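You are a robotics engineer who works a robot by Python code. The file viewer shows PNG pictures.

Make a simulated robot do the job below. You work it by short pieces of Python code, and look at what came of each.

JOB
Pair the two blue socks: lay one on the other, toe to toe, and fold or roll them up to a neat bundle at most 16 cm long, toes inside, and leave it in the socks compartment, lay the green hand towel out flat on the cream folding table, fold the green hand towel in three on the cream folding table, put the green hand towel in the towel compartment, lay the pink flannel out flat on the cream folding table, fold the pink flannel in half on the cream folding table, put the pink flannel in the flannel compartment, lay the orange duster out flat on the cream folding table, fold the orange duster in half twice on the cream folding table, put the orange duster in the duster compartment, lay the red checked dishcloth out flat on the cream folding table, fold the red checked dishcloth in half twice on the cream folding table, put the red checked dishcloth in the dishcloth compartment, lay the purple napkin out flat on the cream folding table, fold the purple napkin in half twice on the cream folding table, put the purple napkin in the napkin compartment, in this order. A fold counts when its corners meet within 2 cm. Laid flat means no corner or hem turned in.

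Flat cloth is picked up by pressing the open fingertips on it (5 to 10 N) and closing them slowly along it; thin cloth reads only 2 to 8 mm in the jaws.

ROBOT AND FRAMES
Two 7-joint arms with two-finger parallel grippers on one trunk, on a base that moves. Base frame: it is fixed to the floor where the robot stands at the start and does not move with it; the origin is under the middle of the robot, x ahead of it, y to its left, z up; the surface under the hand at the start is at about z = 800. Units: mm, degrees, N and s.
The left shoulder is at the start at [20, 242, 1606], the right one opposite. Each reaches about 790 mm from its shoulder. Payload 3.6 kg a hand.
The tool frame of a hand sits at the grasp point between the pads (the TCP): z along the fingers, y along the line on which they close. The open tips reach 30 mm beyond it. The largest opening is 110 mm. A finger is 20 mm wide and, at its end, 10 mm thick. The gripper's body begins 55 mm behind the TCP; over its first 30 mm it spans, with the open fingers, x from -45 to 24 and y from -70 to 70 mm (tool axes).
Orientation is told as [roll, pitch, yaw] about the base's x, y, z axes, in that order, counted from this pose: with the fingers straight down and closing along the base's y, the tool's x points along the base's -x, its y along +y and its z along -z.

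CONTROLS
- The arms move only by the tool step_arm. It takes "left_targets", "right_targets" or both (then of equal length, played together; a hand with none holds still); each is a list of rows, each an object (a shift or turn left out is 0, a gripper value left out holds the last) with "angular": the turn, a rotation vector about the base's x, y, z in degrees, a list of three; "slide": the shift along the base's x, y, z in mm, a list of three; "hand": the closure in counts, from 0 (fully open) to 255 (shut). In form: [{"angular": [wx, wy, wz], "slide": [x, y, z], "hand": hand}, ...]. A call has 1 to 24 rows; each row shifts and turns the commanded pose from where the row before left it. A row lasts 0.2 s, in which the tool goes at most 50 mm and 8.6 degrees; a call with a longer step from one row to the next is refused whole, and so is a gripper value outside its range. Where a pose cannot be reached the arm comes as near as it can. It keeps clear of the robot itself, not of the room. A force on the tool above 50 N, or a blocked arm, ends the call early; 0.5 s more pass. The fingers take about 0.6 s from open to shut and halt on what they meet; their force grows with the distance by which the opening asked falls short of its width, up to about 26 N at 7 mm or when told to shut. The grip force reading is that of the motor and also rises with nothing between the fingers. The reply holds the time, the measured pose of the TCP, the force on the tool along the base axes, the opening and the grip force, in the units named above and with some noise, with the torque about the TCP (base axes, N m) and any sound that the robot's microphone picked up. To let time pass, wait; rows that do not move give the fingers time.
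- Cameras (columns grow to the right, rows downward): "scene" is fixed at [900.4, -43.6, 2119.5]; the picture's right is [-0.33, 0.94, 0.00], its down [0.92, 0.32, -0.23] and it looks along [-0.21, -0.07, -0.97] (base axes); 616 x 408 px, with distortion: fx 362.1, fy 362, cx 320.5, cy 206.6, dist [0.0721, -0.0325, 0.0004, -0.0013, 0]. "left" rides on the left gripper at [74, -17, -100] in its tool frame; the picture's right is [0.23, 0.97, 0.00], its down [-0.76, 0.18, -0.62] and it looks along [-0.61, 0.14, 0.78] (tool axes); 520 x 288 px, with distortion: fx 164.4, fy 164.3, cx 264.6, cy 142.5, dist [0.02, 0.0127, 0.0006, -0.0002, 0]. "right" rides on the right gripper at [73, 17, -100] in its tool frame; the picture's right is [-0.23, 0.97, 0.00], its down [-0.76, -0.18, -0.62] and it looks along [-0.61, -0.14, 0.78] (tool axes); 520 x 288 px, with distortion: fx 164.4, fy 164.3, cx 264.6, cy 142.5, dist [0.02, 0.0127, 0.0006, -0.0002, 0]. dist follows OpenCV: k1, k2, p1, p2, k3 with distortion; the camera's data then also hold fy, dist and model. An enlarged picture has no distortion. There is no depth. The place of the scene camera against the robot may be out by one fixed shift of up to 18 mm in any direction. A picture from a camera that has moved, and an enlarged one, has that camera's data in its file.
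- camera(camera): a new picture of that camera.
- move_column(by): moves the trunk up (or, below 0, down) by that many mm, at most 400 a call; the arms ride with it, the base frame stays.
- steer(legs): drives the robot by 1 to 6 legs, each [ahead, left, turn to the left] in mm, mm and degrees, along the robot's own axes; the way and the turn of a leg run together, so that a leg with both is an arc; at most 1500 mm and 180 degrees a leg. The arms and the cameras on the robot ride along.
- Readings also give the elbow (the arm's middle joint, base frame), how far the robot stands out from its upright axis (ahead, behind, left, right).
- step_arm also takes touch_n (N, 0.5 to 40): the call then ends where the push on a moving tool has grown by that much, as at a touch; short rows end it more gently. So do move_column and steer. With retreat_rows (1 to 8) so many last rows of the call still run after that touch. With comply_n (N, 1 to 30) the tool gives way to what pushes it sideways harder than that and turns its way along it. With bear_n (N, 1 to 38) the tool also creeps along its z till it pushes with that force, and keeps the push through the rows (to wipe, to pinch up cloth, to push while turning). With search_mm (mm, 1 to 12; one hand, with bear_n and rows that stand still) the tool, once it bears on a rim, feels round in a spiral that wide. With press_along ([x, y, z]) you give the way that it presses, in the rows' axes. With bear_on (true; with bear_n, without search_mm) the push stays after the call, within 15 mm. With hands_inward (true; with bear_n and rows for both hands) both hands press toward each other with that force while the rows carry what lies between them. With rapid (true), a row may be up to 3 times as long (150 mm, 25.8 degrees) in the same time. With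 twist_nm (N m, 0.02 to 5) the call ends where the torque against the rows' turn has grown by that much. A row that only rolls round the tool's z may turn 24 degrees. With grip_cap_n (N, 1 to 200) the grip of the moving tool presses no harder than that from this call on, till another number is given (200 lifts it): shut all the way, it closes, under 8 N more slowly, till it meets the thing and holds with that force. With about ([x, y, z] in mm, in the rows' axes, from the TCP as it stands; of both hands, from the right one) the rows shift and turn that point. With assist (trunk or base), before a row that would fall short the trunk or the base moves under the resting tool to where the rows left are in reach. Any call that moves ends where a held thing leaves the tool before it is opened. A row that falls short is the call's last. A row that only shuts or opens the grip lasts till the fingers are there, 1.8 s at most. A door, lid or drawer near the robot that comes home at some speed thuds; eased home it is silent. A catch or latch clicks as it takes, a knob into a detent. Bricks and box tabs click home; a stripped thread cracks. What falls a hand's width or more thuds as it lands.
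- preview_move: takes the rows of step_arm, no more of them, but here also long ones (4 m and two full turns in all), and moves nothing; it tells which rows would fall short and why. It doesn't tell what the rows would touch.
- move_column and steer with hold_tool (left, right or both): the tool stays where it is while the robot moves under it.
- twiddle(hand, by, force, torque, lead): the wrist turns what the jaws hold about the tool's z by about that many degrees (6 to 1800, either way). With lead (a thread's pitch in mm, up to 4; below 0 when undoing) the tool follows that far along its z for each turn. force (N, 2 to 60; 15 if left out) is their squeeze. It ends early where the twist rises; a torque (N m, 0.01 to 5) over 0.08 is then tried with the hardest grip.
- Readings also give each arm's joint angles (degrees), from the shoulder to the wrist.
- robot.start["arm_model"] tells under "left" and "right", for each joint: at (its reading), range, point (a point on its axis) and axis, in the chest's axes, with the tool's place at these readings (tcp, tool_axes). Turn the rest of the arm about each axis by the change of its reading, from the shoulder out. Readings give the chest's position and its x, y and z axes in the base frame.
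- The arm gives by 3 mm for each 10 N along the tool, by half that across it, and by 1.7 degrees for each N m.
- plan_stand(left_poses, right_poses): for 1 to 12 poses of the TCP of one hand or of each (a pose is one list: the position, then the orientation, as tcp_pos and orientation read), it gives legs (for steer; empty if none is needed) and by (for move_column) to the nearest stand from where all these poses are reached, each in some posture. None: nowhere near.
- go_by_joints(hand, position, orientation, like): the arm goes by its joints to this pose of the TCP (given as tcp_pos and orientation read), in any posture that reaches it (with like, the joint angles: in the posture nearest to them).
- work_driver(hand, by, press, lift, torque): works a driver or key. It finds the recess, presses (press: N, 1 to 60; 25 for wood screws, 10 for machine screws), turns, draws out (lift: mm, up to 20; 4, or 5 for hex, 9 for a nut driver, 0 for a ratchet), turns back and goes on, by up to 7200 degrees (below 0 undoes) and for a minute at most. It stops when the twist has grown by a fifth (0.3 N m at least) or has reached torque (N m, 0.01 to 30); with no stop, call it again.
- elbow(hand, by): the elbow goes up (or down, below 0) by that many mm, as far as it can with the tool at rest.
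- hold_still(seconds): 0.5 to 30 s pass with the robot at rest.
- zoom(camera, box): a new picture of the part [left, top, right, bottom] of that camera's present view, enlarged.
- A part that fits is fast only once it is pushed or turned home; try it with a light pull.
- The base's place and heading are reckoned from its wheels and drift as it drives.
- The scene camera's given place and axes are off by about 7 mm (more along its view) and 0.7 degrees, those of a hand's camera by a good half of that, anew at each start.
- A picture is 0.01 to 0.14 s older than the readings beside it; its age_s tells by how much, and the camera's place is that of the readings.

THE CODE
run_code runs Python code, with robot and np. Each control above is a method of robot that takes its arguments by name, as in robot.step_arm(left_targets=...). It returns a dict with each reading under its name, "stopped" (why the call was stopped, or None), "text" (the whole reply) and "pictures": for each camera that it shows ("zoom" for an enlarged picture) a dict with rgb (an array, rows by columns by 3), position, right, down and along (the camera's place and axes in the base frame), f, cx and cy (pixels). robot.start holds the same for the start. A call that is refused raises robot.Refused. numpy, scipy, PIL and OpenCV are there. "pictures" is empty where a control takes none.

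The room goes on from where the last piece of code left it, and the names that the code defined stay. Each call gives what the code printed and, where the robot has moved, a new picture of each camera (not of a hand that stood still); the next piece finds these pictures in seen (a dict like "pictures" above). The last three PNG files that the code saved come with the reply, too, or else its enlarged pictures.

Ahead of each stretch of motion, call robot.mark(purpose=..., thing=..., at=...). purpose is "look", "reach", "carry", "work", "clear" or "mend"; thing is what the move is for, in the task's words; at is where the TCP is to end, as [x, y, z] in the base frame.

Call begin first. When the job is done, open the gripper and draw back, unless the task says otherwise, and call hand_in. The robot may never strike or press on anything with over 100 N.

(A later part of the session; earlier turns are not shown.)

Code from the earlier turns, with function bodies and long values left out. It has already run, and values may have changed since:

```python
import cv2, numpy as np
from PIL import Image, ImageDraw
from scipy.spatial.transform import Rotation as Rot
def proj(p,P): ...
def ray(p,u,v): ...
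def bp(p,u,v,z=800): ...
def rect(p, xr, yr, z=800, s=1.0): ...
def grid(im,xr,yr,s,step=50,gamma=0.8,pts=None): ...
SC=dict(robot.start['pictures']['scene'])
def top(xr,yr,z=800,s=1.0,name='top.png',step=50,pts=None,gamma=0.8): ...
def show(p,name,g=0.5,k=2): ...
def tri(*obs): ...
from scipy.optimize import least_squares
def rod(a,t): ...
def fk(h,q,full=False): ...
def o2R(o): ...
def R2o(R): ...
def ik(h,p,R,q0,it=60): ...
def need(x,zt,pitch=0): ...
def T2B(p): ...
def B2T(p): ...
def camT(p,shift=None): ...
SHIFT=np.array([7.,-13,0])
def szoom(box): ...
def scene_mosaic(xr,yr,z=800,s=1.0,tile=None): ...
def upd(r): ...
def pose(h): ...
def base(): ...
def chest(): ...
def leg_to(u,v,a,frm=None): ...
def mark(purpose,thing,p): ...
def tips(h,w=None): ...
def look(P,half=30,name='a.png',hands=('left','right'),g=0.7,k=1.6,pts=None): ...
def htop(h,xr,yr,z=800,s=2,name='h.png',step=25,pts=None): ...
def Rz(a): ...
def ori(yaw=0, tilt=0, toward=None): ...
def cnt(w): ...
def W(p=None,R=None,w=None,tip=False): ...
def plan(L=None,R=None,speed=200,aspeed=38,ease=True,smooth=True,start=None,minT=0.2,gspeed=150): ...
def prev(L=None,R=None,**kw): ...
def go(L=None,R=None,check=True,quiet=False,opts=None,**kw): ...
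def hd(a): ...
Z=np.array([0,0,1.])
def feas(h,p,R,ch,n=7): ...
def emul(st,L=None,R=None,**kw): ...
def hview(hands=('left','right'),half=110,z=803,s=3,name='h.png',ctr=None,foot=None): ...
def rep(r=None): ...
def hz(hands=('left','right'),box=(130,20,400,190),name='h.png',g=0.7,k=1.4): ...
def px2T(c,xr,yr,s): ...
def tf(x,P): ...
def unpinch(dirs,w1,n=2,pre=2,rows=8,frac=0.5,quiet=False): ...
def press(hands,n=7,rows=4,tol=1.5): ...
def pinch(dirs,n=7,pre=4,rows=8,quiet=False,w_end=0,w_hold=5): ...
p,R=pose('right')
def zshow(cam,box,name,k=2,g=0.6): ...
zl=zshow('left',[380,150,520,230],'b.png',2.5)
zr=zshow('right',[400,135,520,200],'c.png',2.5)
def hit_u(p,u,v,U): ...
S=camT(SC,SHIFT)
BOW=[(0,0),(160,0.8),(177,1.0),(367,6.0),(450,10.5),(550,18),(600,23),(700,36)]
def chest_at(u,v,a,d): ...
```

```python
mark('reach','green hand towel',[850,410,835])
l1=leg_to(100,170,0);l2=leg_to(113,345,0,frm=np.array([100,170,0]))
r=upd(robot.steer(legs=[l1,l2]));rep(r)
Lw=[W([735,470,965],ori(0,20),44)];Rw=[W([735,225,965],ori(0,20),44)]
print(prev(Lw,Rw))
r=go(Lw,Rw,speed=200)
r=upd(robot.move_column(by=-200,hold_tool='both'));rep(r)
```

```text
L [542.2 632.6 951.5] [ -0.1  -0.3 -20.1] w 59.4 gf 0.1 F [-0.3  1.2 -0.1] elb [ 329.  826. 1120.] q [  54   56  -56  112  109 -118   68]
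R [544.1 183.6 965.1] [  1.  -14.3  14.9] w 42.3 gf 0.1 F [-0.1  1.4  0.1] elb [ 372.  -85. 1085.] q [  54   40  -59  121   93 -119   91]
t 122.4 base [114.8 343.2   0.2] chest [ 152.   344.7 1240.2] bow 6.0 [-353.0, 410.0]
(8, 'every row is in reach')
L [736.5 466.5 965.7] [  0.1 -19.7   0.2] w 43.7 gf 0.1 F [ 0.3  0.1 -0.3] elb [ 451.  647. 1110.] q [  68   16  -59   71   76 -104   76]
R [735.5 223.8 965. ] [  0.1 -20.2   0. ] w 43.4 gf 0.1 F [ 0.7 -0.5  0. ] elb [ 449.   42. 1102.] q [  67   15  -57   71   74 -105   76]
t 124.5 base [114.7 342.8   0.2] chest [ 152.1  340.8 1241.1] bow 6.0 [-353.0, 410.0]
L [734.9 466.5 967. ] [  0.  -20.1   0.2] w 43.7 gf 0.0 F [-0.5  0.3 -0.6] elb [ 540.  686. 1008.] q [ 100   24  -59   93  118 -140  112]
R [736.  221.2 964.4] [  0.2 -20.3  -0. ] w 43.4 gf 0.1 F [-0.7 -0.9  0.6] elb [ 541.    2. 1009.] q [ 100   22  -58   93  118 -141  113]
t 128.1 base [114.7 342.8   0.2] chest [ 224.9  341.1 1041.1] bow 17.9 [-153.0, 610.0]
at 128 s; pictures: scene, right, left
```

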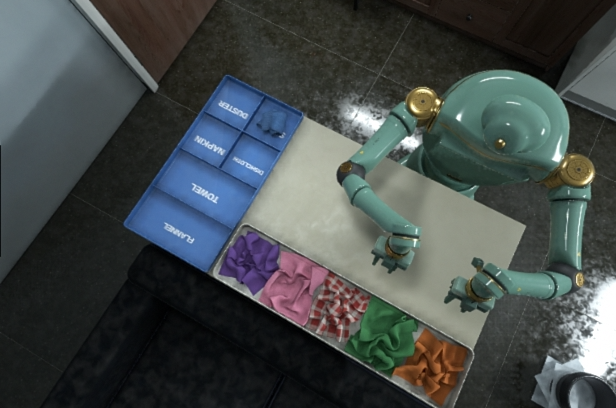

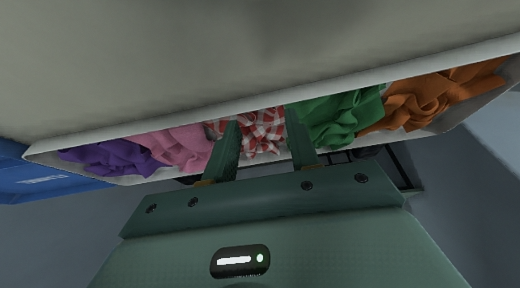

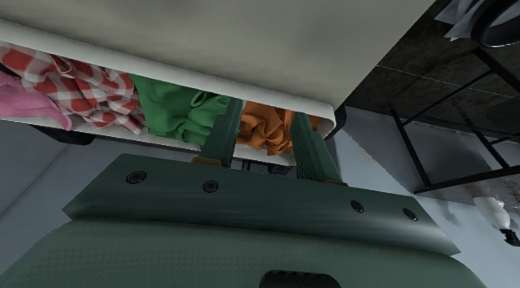

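```python
BOW=[(0,0),(160,0.8),(177,1.0),(367,6.0),(450,10.3),(566,17.9),(600,21),(700,32)]
_,I1=look(pose('left')[0],22,None,k=1.2);_,I2=look(pose('right')[0],22,None,k=1.2)
_,I3=look([435,-375,820],26,None,hands=(),k=1.2)
def stack(ims,name,vert=False):
    ims=[np.array(i) for i in ims]
    if vert: w=min(i.shape[1] for i in ims);Image.fromarray(np.vstack([i[:,:w] for i in ims])).save(name)
    else: h=min(i.shape[0] for i in ims);Image.fromarray(np.hstack([i[:h] for i in ims])).save(name)
Image.fromarray(np.vstack([np.hstack([np.array(I1),np.array(I2)]),np.hstack([np.array(I3),np.array(I3)*0])])).save('a.png')
zl=zshow('left',[125,65,255,150],'b.png',2.5)
zr=zshow('right',[275,70,405,155],'c.png',2.5)
```

```text
at 128 s; pictures: a.png, b.png, c.png
```

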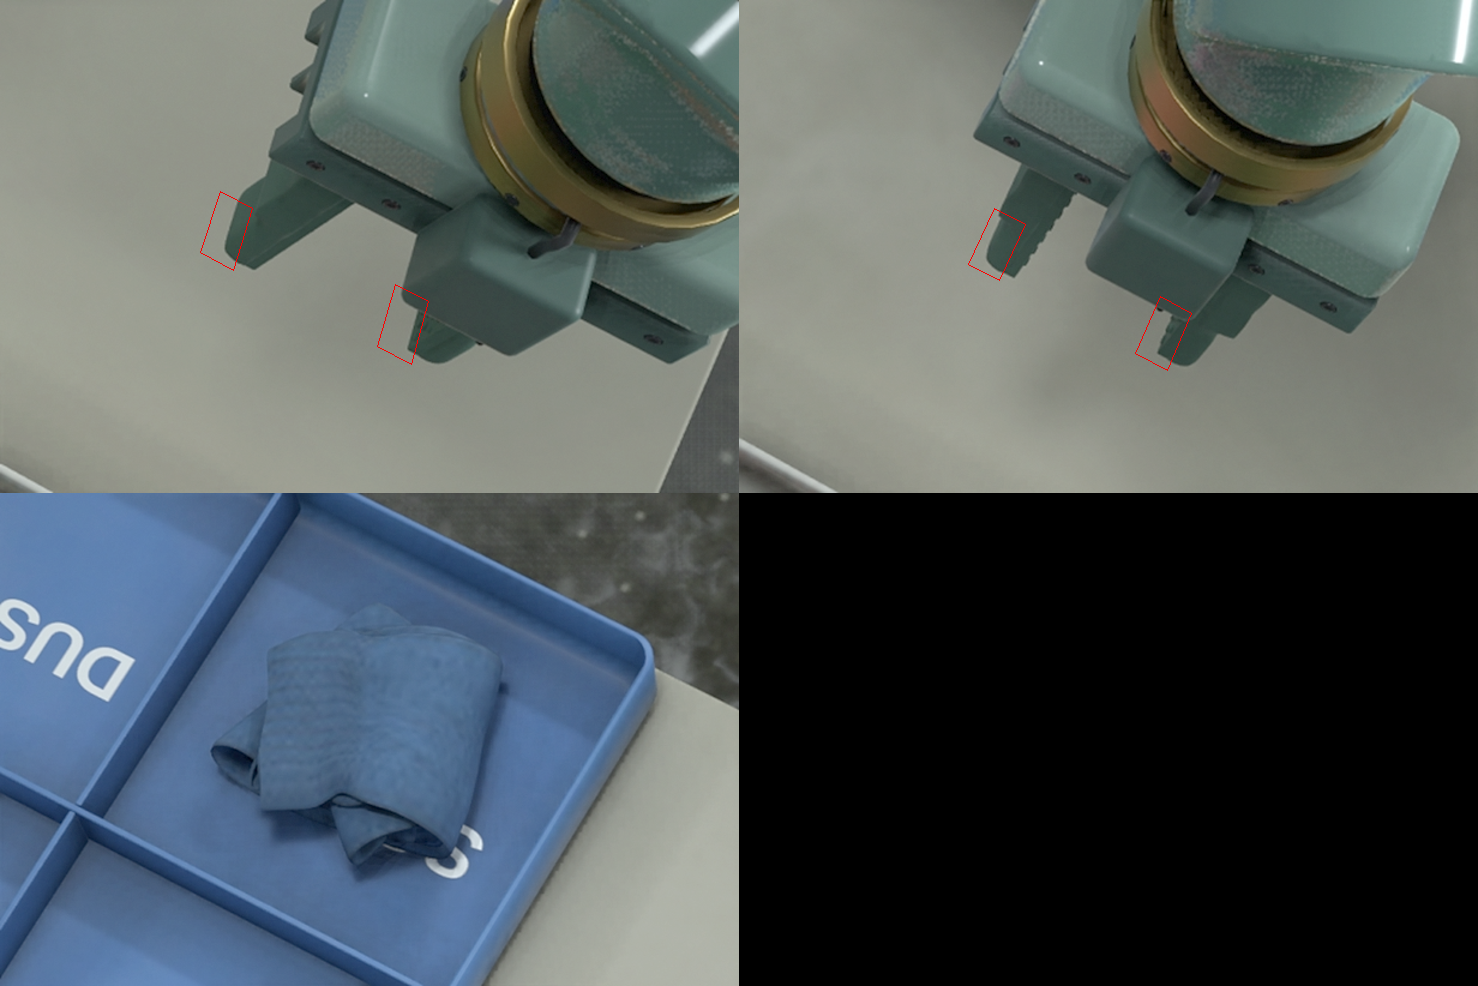

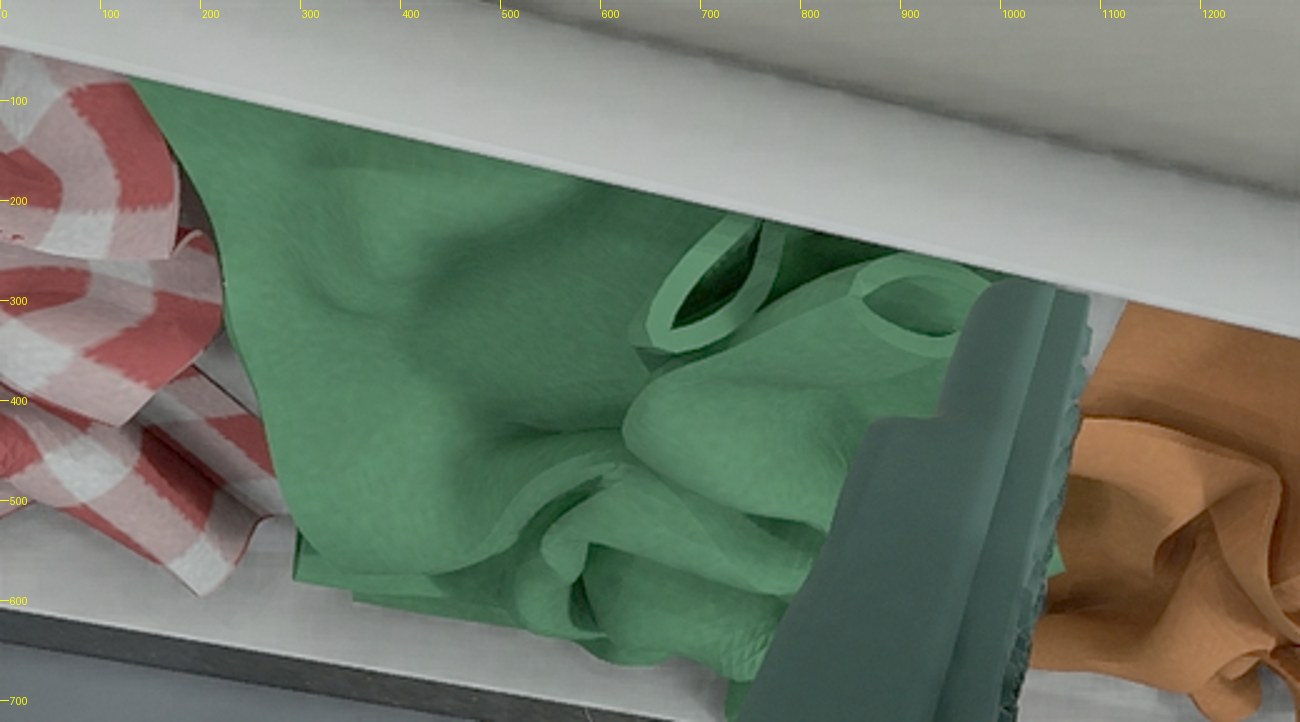

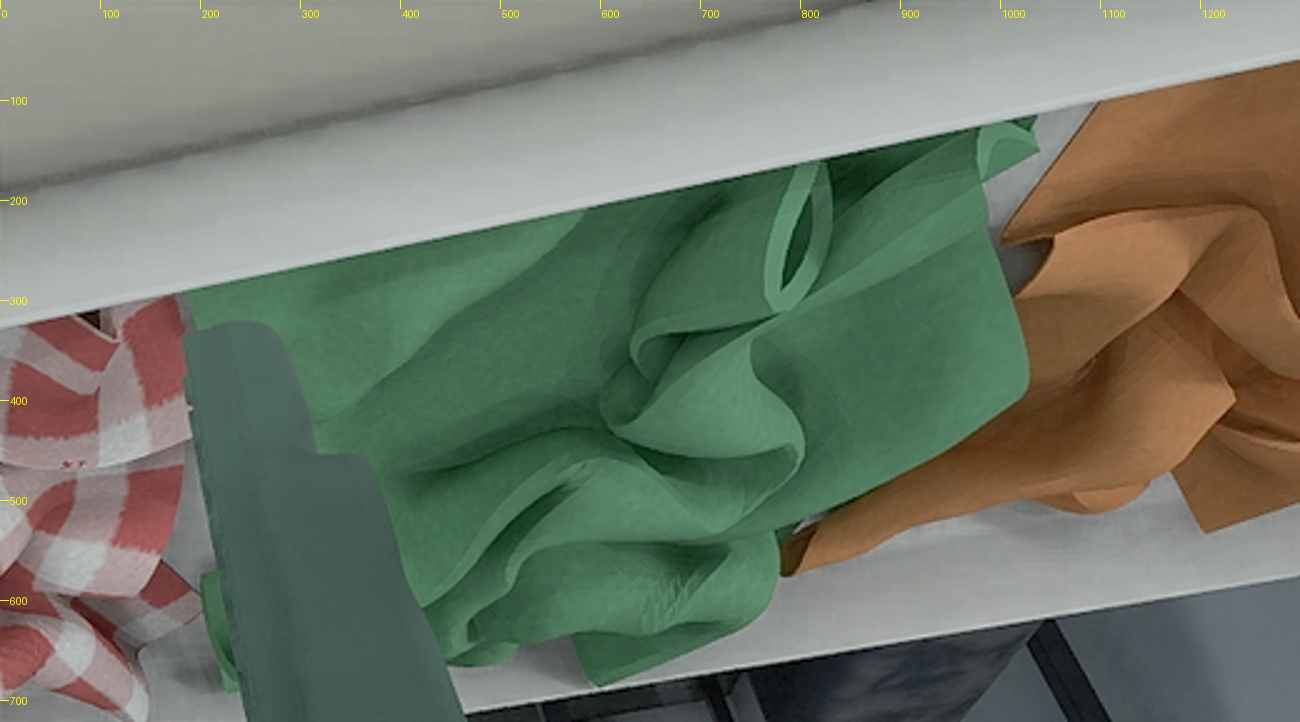

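```python
for h,pts in (('left',[(137,177),(210,186),(357,206),(410,215)]),('right',[(151,208),(193,202),(307,186),(361,178)])):
    cam=camT(robot.camera(camera=h)['pictures'][h]);p,R=pose(h)
    for u,v in pts:
        o=R.T@(cam['position']-p);d=R.T@ray(cam,u,v);print(h,o+d*(24-o[0])/d[0])
```

```text
left [ 24.  -44.7 -66.1]
left [ 24.  -23.3 -66. ]
left [ 24.   30.  -65.8]
left [ 24.   51.6 -66.2]
right [ 24.  -38.6 -66.8]
right [ 24.  -20.7 -67. ]
right [ 24.   22.2 -67.1]
right [ 24.   39.6 -66.8]
at 128 s; pictures: none, as the robot has not moved
```

```python
ZL=zshow('left',[120,70,430,240],'a.png',2.6,0.55)
ZR=zshow('right',[120,70,430,240],'b.png',2.6,0.55)
```

```text
at 128 s; pictures: a.png, b.png
```

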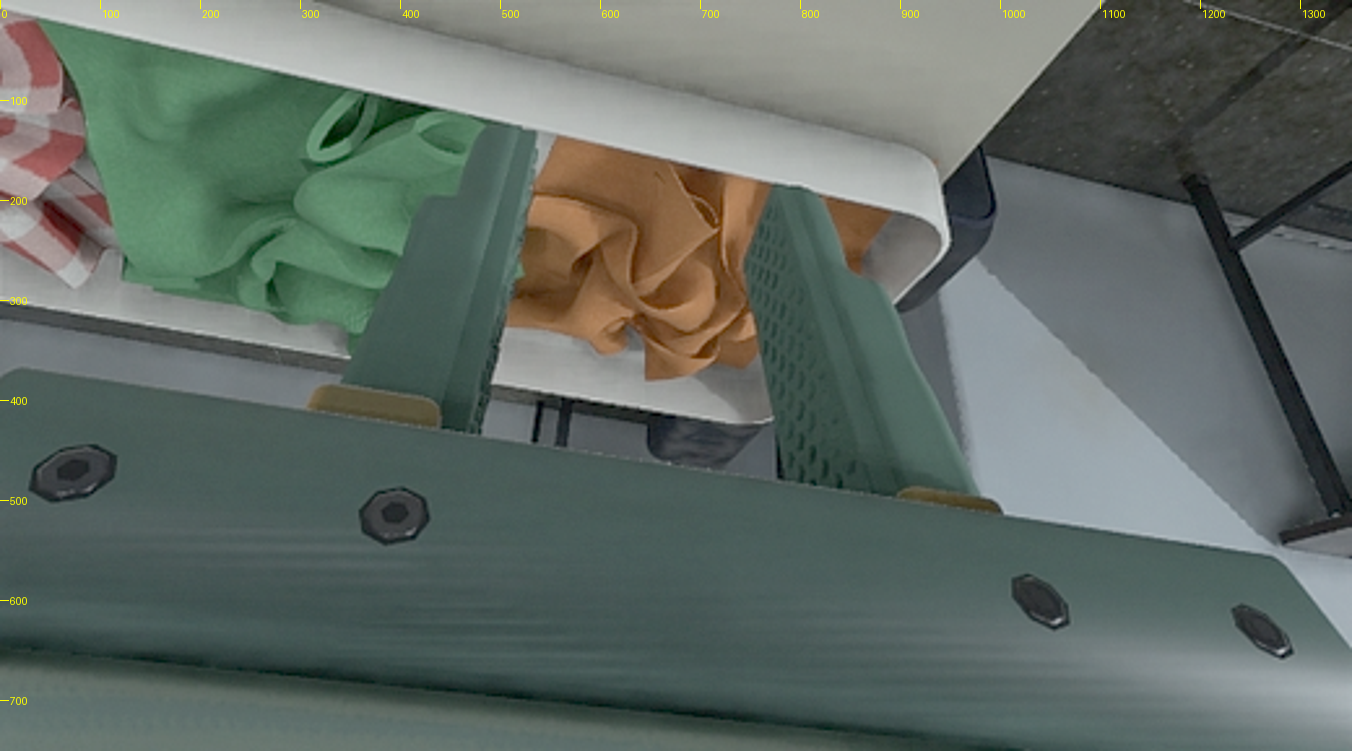

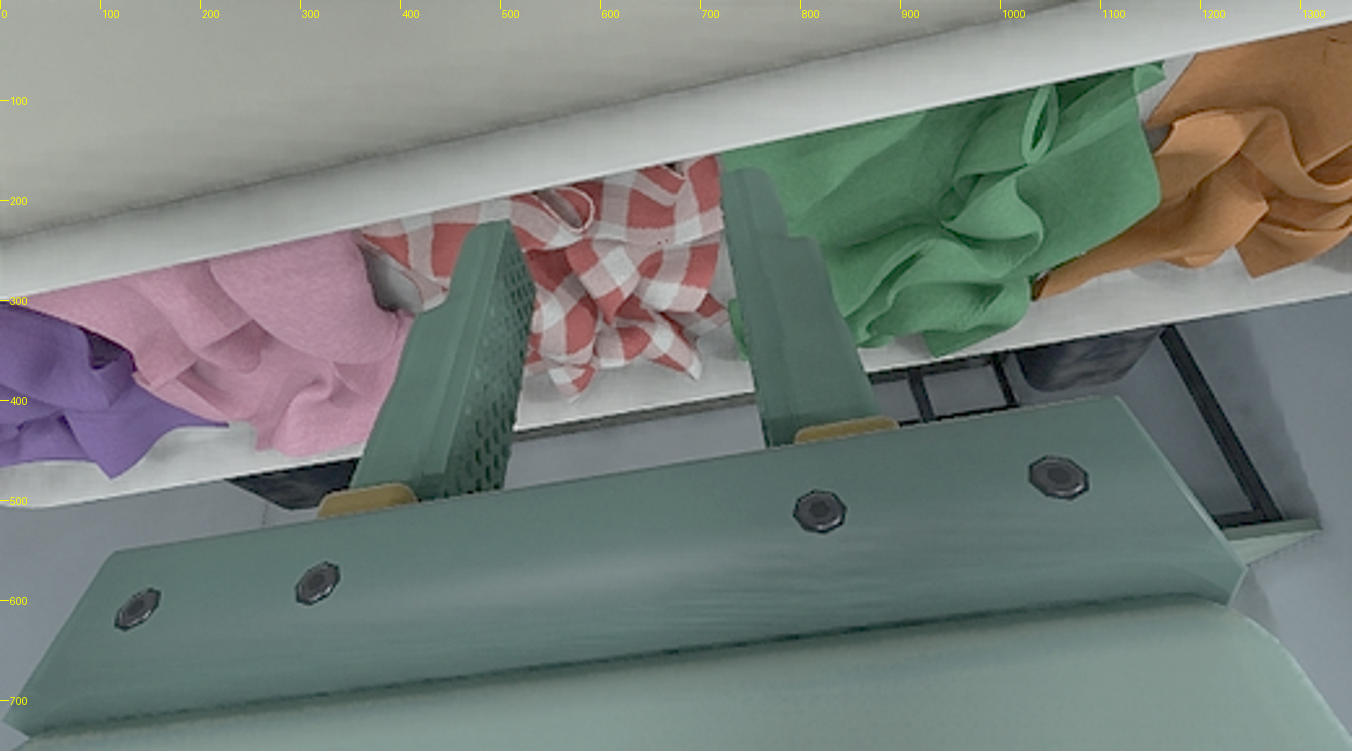

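```python
def to_tool(cam,h):
    p,R=pose(h);q=dict(cam);q['position']=R.T@(cam['position']-p)
    for k in('right','down','along'): q[k]=R.T@cam[k]
    return q
NOM={'left':np.array([74.,-17,-100]),'right':np.array([73.,17,-100])}
obs={'left':dict(cam=to_tool(ZL,'left'),s=[(73,472),(395,514),(1040,601),(1262,631)],t=[(535,132),(773,185)],c=[(15,367),(1278,557)],w=43.7),
     'right':dict(cam=to_tool(ZR,'right'),s=[(137,609),(317,583),(820,511),(1059,477)],t=[(508,222),(724,170)],c=[(113,552),(1118,397)],w=43.4)}
def adj(cam,x):
    q=dict(cam);Rr=Rot.from_rotvec(x[3:6],degrees=True).as_matrix();q['position']=cam['position']+x[:3]
    for k in('right','down','along'): q[k]=Rr@cam[k]
    return q
def res(x):
    sx,sz,y1,y2,tx,cy_,cz=x[12:];out=[]
    for i,h in enumerate(('left','right')):
        o=obs[h];e=x[6*i:6*i+6];cm=adj(o['cam'],e)
        P=[[sx,-y1,sz],[sx,-y2,sz],[sx,y2,sz],[sx,y1,sz],[tx,-o['w']/2,30],[tx,o['w']/2,30],[sx-.5,-cy_,cz],[sx-.5,cy_,cz]]
        sg=np.array([1.5]*4+[3,3,5,5])[:,None]
        out+=list(((proj(cm,P)[0]-np.array(o['s']+o['t']+o['c']))/sg).ravel())
        al=e[:3]@cm['along'];out+=[e[:3]@cm['right']/3,e[:3]@cm['down']/3,al/7]+list(e[3:]/0.3)
    out+=[(sx-24)/1.5,(y1-46.7)/0.6,(y2-25.7)/0.5,(tx-9)/1.5,(cz+55)/1.5]
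    return out
sol=least_squares(res,np.r_[np.zeros(12),24,-66,46.7,25.7,9,60,-55]);print(sol.x[:6],sol.x[6:12],sol.x[12:],np.round(sol.fun,1))
HC={'left':sol.x[:6].copy(),'right':sol.x[6:12].copy()};SCR=sol.x[12:16].copy()
```

```text
[-4.  -2.4  5.7 -0.2 -0.1  0.1] [ 6.7  2.6 -1.4 -0.   0.1  0.1] [ 22.5 -62.1  45.8  25.1   9.7  54.6 -53.7] [-0.1 -0.4 -0.2  0.4  0.3  0.  -0.2 -0.2  1.9  0.8 -0.5 -0.5 -0.3  0.2
 -0.3  0.3 -1.1 -0.3  0.9 -0.6 -0.2  0.2  0.3 -0.3 -0.2  0.  -0.3  0.2
  0.6  0.   1.1 -1.4 -2.5  1.3 -0.   0.1 -0.2 -0.3  0.3 -1.6 -0.8 -0.
  0.3  0.3 -1.  -1.6 -1.2  0.5  0.9]
at 128 s; pictures: none, as the robot has not moved
```

```python
def hcam(h,pic):
    q=camT(pic);p,R=pose(h);e=HC[h];q['position']=q['position']+R@e[:3]
    Rr=R@Rot.from_rotvec(e[3:],degrees=True).as_matrix()@R.T
    for k in('right','down','along'): q[k]=Rr@q[k]
    return q
def hzoom(h,box): return hcam(h,robot.zoom(camera=h,box=[int(b) for b in box])['pictures']['zoom'])
def hfull(h): return hcam(h,robot.camera(camera=h)['pictures'][h])
def zshow(cam,box,name,k=2,g=0.6,pts=None):
    z=szoom(box) if cam=='scene' else hzoom(cam,box)
    I=Image.fromarray((255*(z['rgb']/255.)**g).astype('u1'));I=I.resize((int(I.width*k),int(I.height*k)),Image.BICUBIC)
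    z=dict(z);z['f']*=k;z['cx']=(z['cx']+.5)*k-.5;z['cy']=(z['cy']+.5)*k-.5
    if 'fy' in z: z['fy']*=k
    D=ImageDraw.Draw(I,'RGBA')
    for x in range(0,I.width,100): D.line([(x,0),(x,8)],fill='yellow');D.text((x+2,8),str(x),fill='yellow')
    for y in range(100,I.height,100): D.line([(0,y),(8,y)],fill='yellow');D.text((10,y-5),str(y),fill='yellow')
    if pts is not None:
        for q in pts:
            u,v=proj(z,q)[0];D.ellipse([u-3,v-3,u+3,v+3],outline='red')
    if name: I.save(name)
    z['rgb']=np.array(I);return z
def hrect(h,xr,yr,z,s):
    cam=hfull(h);im,m=rect(cam,xr,yr,z,s)
    cs=np.array([[x,y,z] for x in np.linspace(*xr,5) for y in np.linspace(*yr,5)]);uv,zz=proj(cam,cs);uv=uv[zz>20]
    l,t=np.clip(uv.min(0),0,[480,260]);r_,b=np.clip(uv.max(0),[l+30,t+20],[520,288])
    try:
        im2,m2=rect(hzoom(h,[l,t,r_,b]),xr,yr,z,s);im[m2]=im2[m2]
    except Exception as e: print(e)
    return im
def hview(hands=('left','right'),half=110,z=803,s=3,name='h.png',ctr=None,pts=None,g=0.7):
    ims=[]
    for h in hands:
        p,R=pose(h);c=p+30*R[:,2] if ctr is None else np.asarray(ctr[h] if isinstance(ctr,dict) else ctr,float)
        xr=(int(c[0])-half,int(c[0])+half);yr=(int(c[1])-half,int(c[1])+half)
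        I=grid(hrect(h,xr,yr,z,s),xr,yr,s,20,g,pts);D=ImageDraw.Draw(I)
        for q in tips(h): D.polygon([((yr[1]-a[1])*s,(xr[1]-a[0])*s) for a in q],outline='red')
        ims.append(I)
    stack(ims,name)
def cal(hands=('left','right'),apply=True,rng=14,name=None):
    global SHIFT
    out=[];ims=[]
    for h in hands:
        p,R=pose(h);S=camT(SC,SHIFT);view=S['position']-p;view/=np.linalg.norm(view)
        sg=1 if view@R[:,0]>0 else -1
        P=np.array([p+R@np.array([sg*SCR[0],y,SCR[1]]) for y in(-SCR[2],-SCR[3],SCR[3],SCR[2])])
        uv,_=proj(S,P.mean(0));l=np.clip(uv[0]-36,0,616-72);t=np.clip(uv[1]-24,0,408-48);z=szoom([l,t,l+72,t+48])
        g=z['rgb'].astype('f4').mean(2)+3;resp=np.log(cv2.GaussianBlur(g,(0,0),7))-np.log(cv2.GaussianBlur(g,(0,0),2.5))
        best=(-9,)
        for du in np.arange(-rng,rng+.1,.5):
            dv=np.arange(-rng,rng+.1,.5)
            Q=P[None]+np.stack([np.full(len(dv),du),dv,0*dv],-1)[:,None]
            q,_=proj(z,Q);v=cv2.remap(resp,q[...,0].astype('f4'),q[...,1].astype('f4'),cv2.INTER_LINEAR)
            sc=np.sort(np.minimum(v,0.35),1)[:,1:].mean(1);i=sc.argmax()
            if sc[i]>best[0]: best=(sc[i],du,dv[i],v[i])
        print(h,'facing',round(abs(view@R[:,0]),2),'score',round(float(best[0]),2),'offset',best[1:3],np.round(best[3]*100))
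        if best[0]>0.08: out.append(best[1:3])
        I=Image.fromarray((255*(z['rgb']/255.)**0.7).astype('u1'));D=ImageDraw.Draw(I)
        for u,v in proj(z,P+[best[1],best[2],0])[0]: D.ellipse([u-7,v-7,u+7,v+7],outline='red')
        ims.append(I)
    if name: stack(ims,name)
    if out and apply:
        d=np.mean(out,0);SHIFT=SHIFT-T2B([d[0],d[1],0]);print('SHIFT',SHIFT)
    return out
cal(name='a.png')
a=top((800,920),(230,470),812,5.5,'b.png',gamma=0.55,step=10)
```

```text
left facing 0.45 score 0.35 offset (np.float64(-8.0), np.float64(-9.0)) [-10.  38.  41.  45.]
right facing 0.48 score 0.34 offset (np.float64(-3.0), np.float64(3.0)) [34. 33. 28. 34.]
SHIFT [ 12.9 -10.9   0. ]
at 128 s; pictures: a.png, b.png
```

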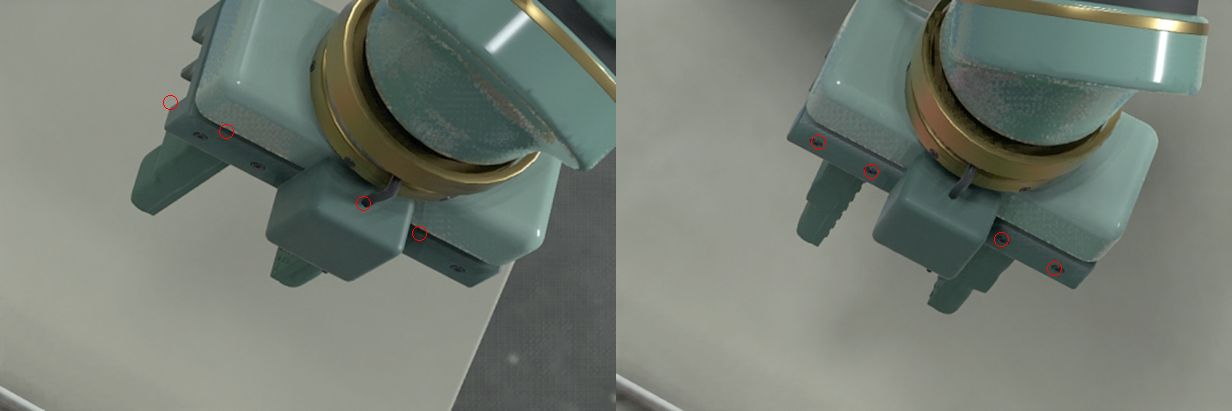

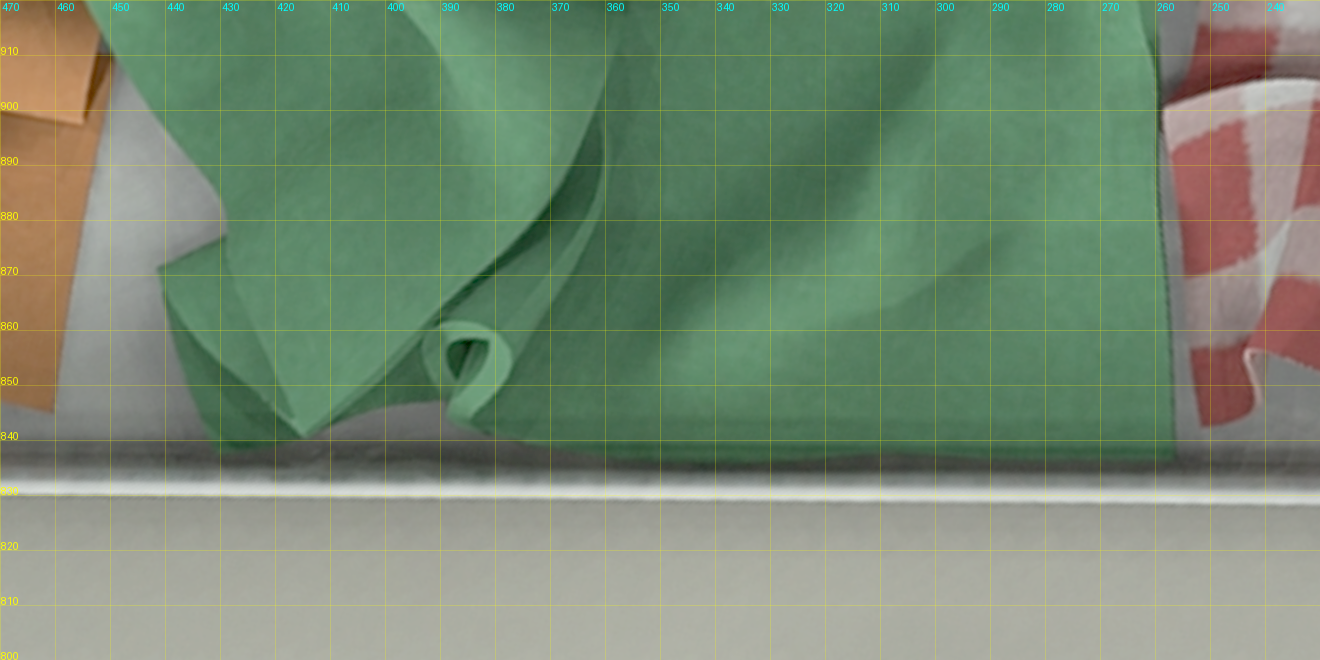

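```python
SHIFT=np.array([7.,-13,0]);OBS=[]
def cal(hands=('left','right'),apply=True,rng=14,name=None):
    global SHIFT
    out=[];ims=[]
    for h in hands:
        p,R=pose(h);S=camT(SC,SHIFT);view=S['position']-p;view/=np.linalg.norm(view)
        sg=1 if view@R[:,0]>0 else -1
        P=np.array([p+R@np.array([sg*SCR[0],y,SCR[1]]) for y in(-SCR[2],-SCR[3],SCR[3],SCR[2])])
        uv,_=proj(S,P.mean(0));l=np.clip(uv[0]-36,0,616-72);t=np.clip(uv[1]-24,0,408-48);z=szoom([l,t,l+72,t+48])
        g=cv2.GaussianBlur(np.log(z['rgb'].astype('f4').mean(2)+3),(0,0),3.2)
        xx=cv2.Sobel(g,-1,2,0)/4;yy=cv2.Sobel(g,-1,0,2)/4;xy=cv2.Sobel(g,-1,1,1)/4
        resp=10*((xx+yy)/2-np.sqrt(((xx-yy)/2)**2+xy**2))
        best=(-9,)
        for du in np.arange(-rng,rng+.1,.5):
            dv=np.arange(-rng,rng+.1,.5)
            Q=P[None]+np.stack([np.full(len(dv),du),dv,0*dv],-1)[:,None]
            q,_=proj(z,Q);v=cv2.remap(resp,q[...,0].astype('f4'),q[...,1].astype('f4'),cv2.INTER_LINEAR)
            sc=np.sort(np.minimum(v,0.12),1)[:,1:].mean(1);i=sc.argmax()
            if sc[i]>best[0]: best=(sc[i],du,dv[i],v[i])
        print(h,'at',P.mean(0).round(),'facing',round(abs(view@R[:,0]),2),'score',round(float(best[0]),3),'offset',np.array(best[1:3]),np.round(best[3]*100))
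        if best[0]>0.03:
            out.append(best[1:3]);OBS.append((tuple(base().round()),P.mean(0),P.mean(0)+[best[1],best[2],0]-B2T(SHIFT)))
        I=Image.fromarray((255*(z['rgb']/255.)**0.7).astype('u1'));D=ImageDraw.Draw(I)
        for u,v in proj(z,P+[best[1],best[2],0])[0]: D.ellipse([u-7,v-7,u+7,v+7],outline='red')
        ims.append(I)
    if name: stack(ims,name)
    if out and apply:
        d=np.mean(out,0);SHIFT=SHIFT-T2B([d[0],d[1],0]);print('SHIFT',SHIFT)
    return out
cal(name='a.png')
a=top((800,920),(230,470),812,5.5,'b.png',gamma=0.55,step=10)
```

```text
left at [ 735.  466. 1033.] facing 0.45 score 0.075 offset [-1.  12.5] [-2. 10.  1. 12.]
right at [ 736.  221. 1030.] facing 0.48 score 0.079 offset [-2.5  3. ] [8. 8. 8. 5.]
SHIFT [  7.5 -20.9   0. ]
at 128 s; pictures: a.png, b.png
```

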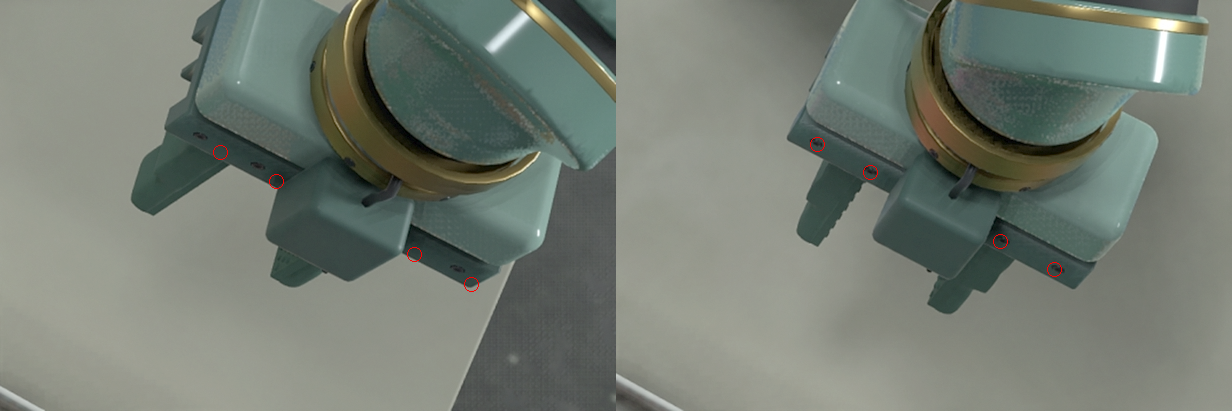

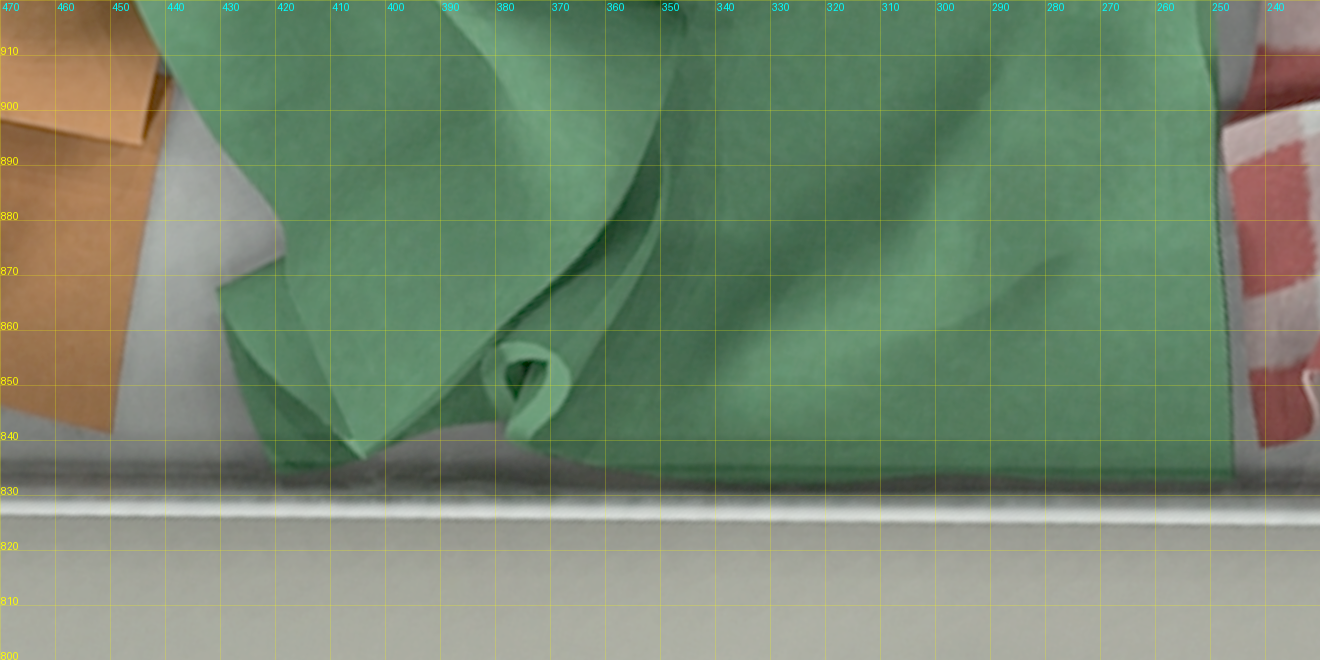

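```python
import inspect
SHIFT=np.array([7.,-13,0]);OBS=[];SCR[2:4]=[46.6,25.6]
def cal(hands=('left','right'),apply=True,rng=14,name=None):
    global SHIFT
    out=[];ims=[]
    for h in hands:
        p,R=pose(h);S=camT(SC,SHIFT);view=S['position']-p;view/=np.linalg.norm(view)
        sg=1 if view@R[:,0]>0 else -1
        P=np.array([p+R@np.array([sg*SCR[0],y,SCR[1]]) for y in(-SCR[2],-SCR[3],SCR[3],SCR[2])])
        uv,_=proj(S,P.mean(0));l=np.clip(uv[0]-36,0,616-72);t=np.clip(uv[1]-24,0,408-48);z=szoom([l,t,l+72,t+48])
        g=cv2.GaussianBlur(np.log(z['rgb'].astype('f4').mean(2)+3),(0,0),3.2)
        xx=cv2.Sobel(g,-1,2,0)/4;yy=cv2.Sobel(g,-1,0,2)/4;xy=cv2.Sobel(g,-1,1,1)/4
        resp=10*((xx+yy)/2-np.sqrt(((xx-yy)/2)**2+xy**2))
        resp=0.7*cv2.dilate(resp,np.ones((3,3),'u1'))+0.3*resp
        best=(-9,)
        for du in np.arange(-rng,rng+.1,.5):
            dv=np.arange(-rng,rng+.1,.5)
            Q=P[None]+np.stack([np.full(len(dv),du),dv,0*dv],-1)[:,None]
            q,_=proj(z,Q);v=cv2.remap(resp,q[...,0].astype('f4'),q[...,1].astype('f4'),cv2.INTER_LINEAR)
            so=np.sort(np.minimum(v,0.1),1);sc=0.7*so[:,1]+0.3*so.mean(1);i=sc.argmax()
            if sc[i]>best[0]: best=(sc[i],du,dv[i],v[i])
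        print(h,'at',P.mean(0).round(),'facing',round(abs(view@R[:,0]),2),'score',round(float(best[0]),3),'offset',np.array(best[1:3]),np.round(best[3]*100))
        if best[0]>0.04:
            out.append(best[1:3]);OBS.append((tuple(base().round()),P.mean(0),P.mean(0)+[best[1],best[2],0]-B2T(SHIFT)))
        I=Image.fromarray((255*(z['rgb']/255.)**0.7).astype('u1'));D=ImageDraw.Draw(I)
        for u,v in proj(z,P+[best[1],best[2],0])[0]: D.ellipse([u-7,v-7,u+7,v+7],outline='red')
        ims.append(I)
    if name: stack(ims,name)
    if out and apply:
        d=np.mean(out,0);SHIFT=SHIFT-T2B([d[0],d[1],0]);print('SHIFT',SHIFT)
    return out
cal(name='a.png')
zl=zshow('left',[125,65,255,150],None,2.5);zr=zshow('right',[275,70,405,155],None,2.5)
print('loop top',tri((zl,660,350),(zr,780,312)))
print('tip',tri((zl,857,295),(zr,978,150)))
zs=zshow('scene',np.r_[proj(camT(SC,SHIFT),[860,400,815])[0]-[21,14],proj(camT(SC,SHIFT),[860,400,815])[0]+[21,14]],'b.png',2,0.5)
```

```text
left at [ 735.  466. 1033.] facing 0.45 score 0.068 offset [-3.  5.] [ 7. 10. -0.  7.]
right at [ 736.  221. 1030.] facing 0.48 score 0.09 offset [-2.5  3. ] [10.  9.  8. 10.]
SHIFT [  9.1 -17.4   0. ]
loop top (array([862.1, 361.3, 847.9]), array([0.4, 0.4]))
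tip (array([844.3, 397.1, 836.6]), array([2.1, 2.1]))
at 128 s; pictures: a.png, b.png
```

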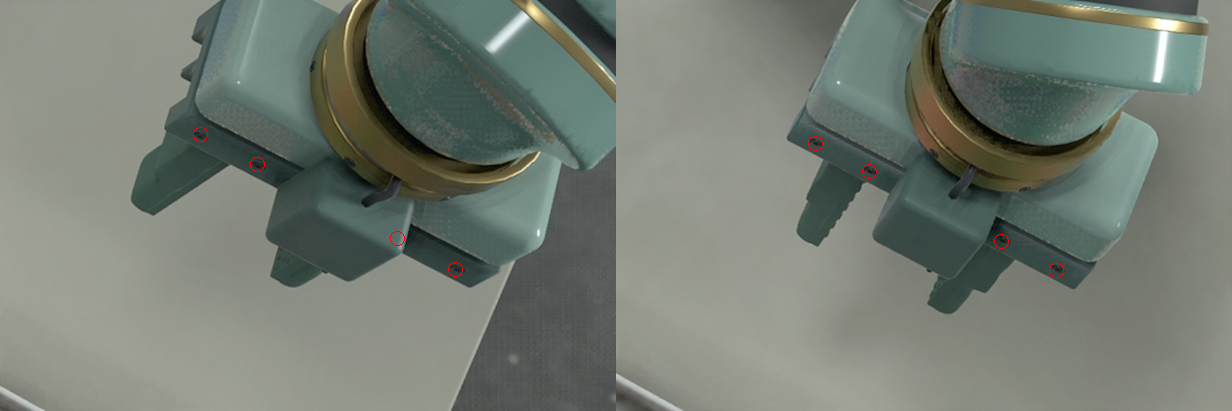

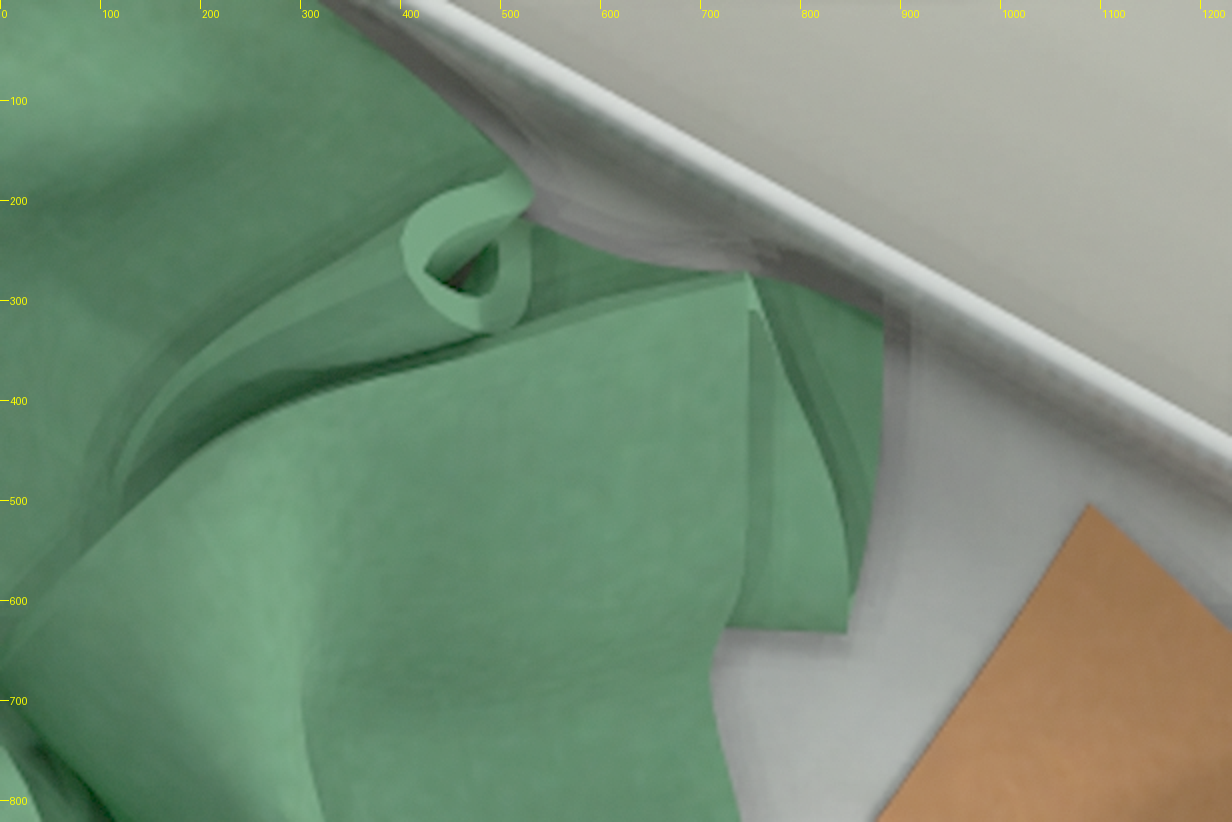

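```python
Rr=ori(0,13);gr=np.array([852,279,807.])
Lw=[W([835,455,905],ori(0,15),30,tip=True)];Rw=[W(gr-62*Rr[:,2],Rr,32,tip=True)]
print(prev(None,Rw+[W(gr,Rr,tip=True)]))
mark('reach','green hand towel',gr+30*Z)
r=go(Lw,Rw,speed=150)
cal(apply=True)
a=top((790,930),(200,480),810,4.5,'a.png',gamma=0.55,step=10,pts=[gr+[0,21,0],gr-[0,21,0]])
hview(('right',),half=70,z=845,s=4.5,ctr=[850,280])
zl=zshow('left',[100,40,300,160],'b.png',2.2)
```

```text
(6, 'every row is in reach')
L [829.5 454.5 932.8] [ -0.1 -14.9  -0.1] w 29.5 gf 0.1 F [ 0.5 -0.  -0.9] elb [ 557.  604. 1005.] q [ 100    8  -51   56   97 -129   82]
R [831.2 280.3 895.5] [ -0.3 -12.8   0.1] w 32.0 gf 0.0 F [-0.7 -0.7 -0.4] elb [ 554.  130. 1006.] q [  99   -2  -52   45   89 -122   78]
t 130.4 base [114.7 342.8   0.2] chest [ 225.3  341.1 1041. ] bow 17.9 [-153.0, 610.0]
left at [835. 455. 999.] facing 0.31 score 0.042 offset [-3.   3.5] [ 4.  4. 30.  0.]
right at [839. 281. 961.] facing 0.28 score 0.039 offset [-0.5  9.5] [ 3. 16. -1. 12.]
SHIFT [ 11.5 -21.3   0. ]
at 130 s; pictures: scene, right, left, a.png, h.png, b.png
```

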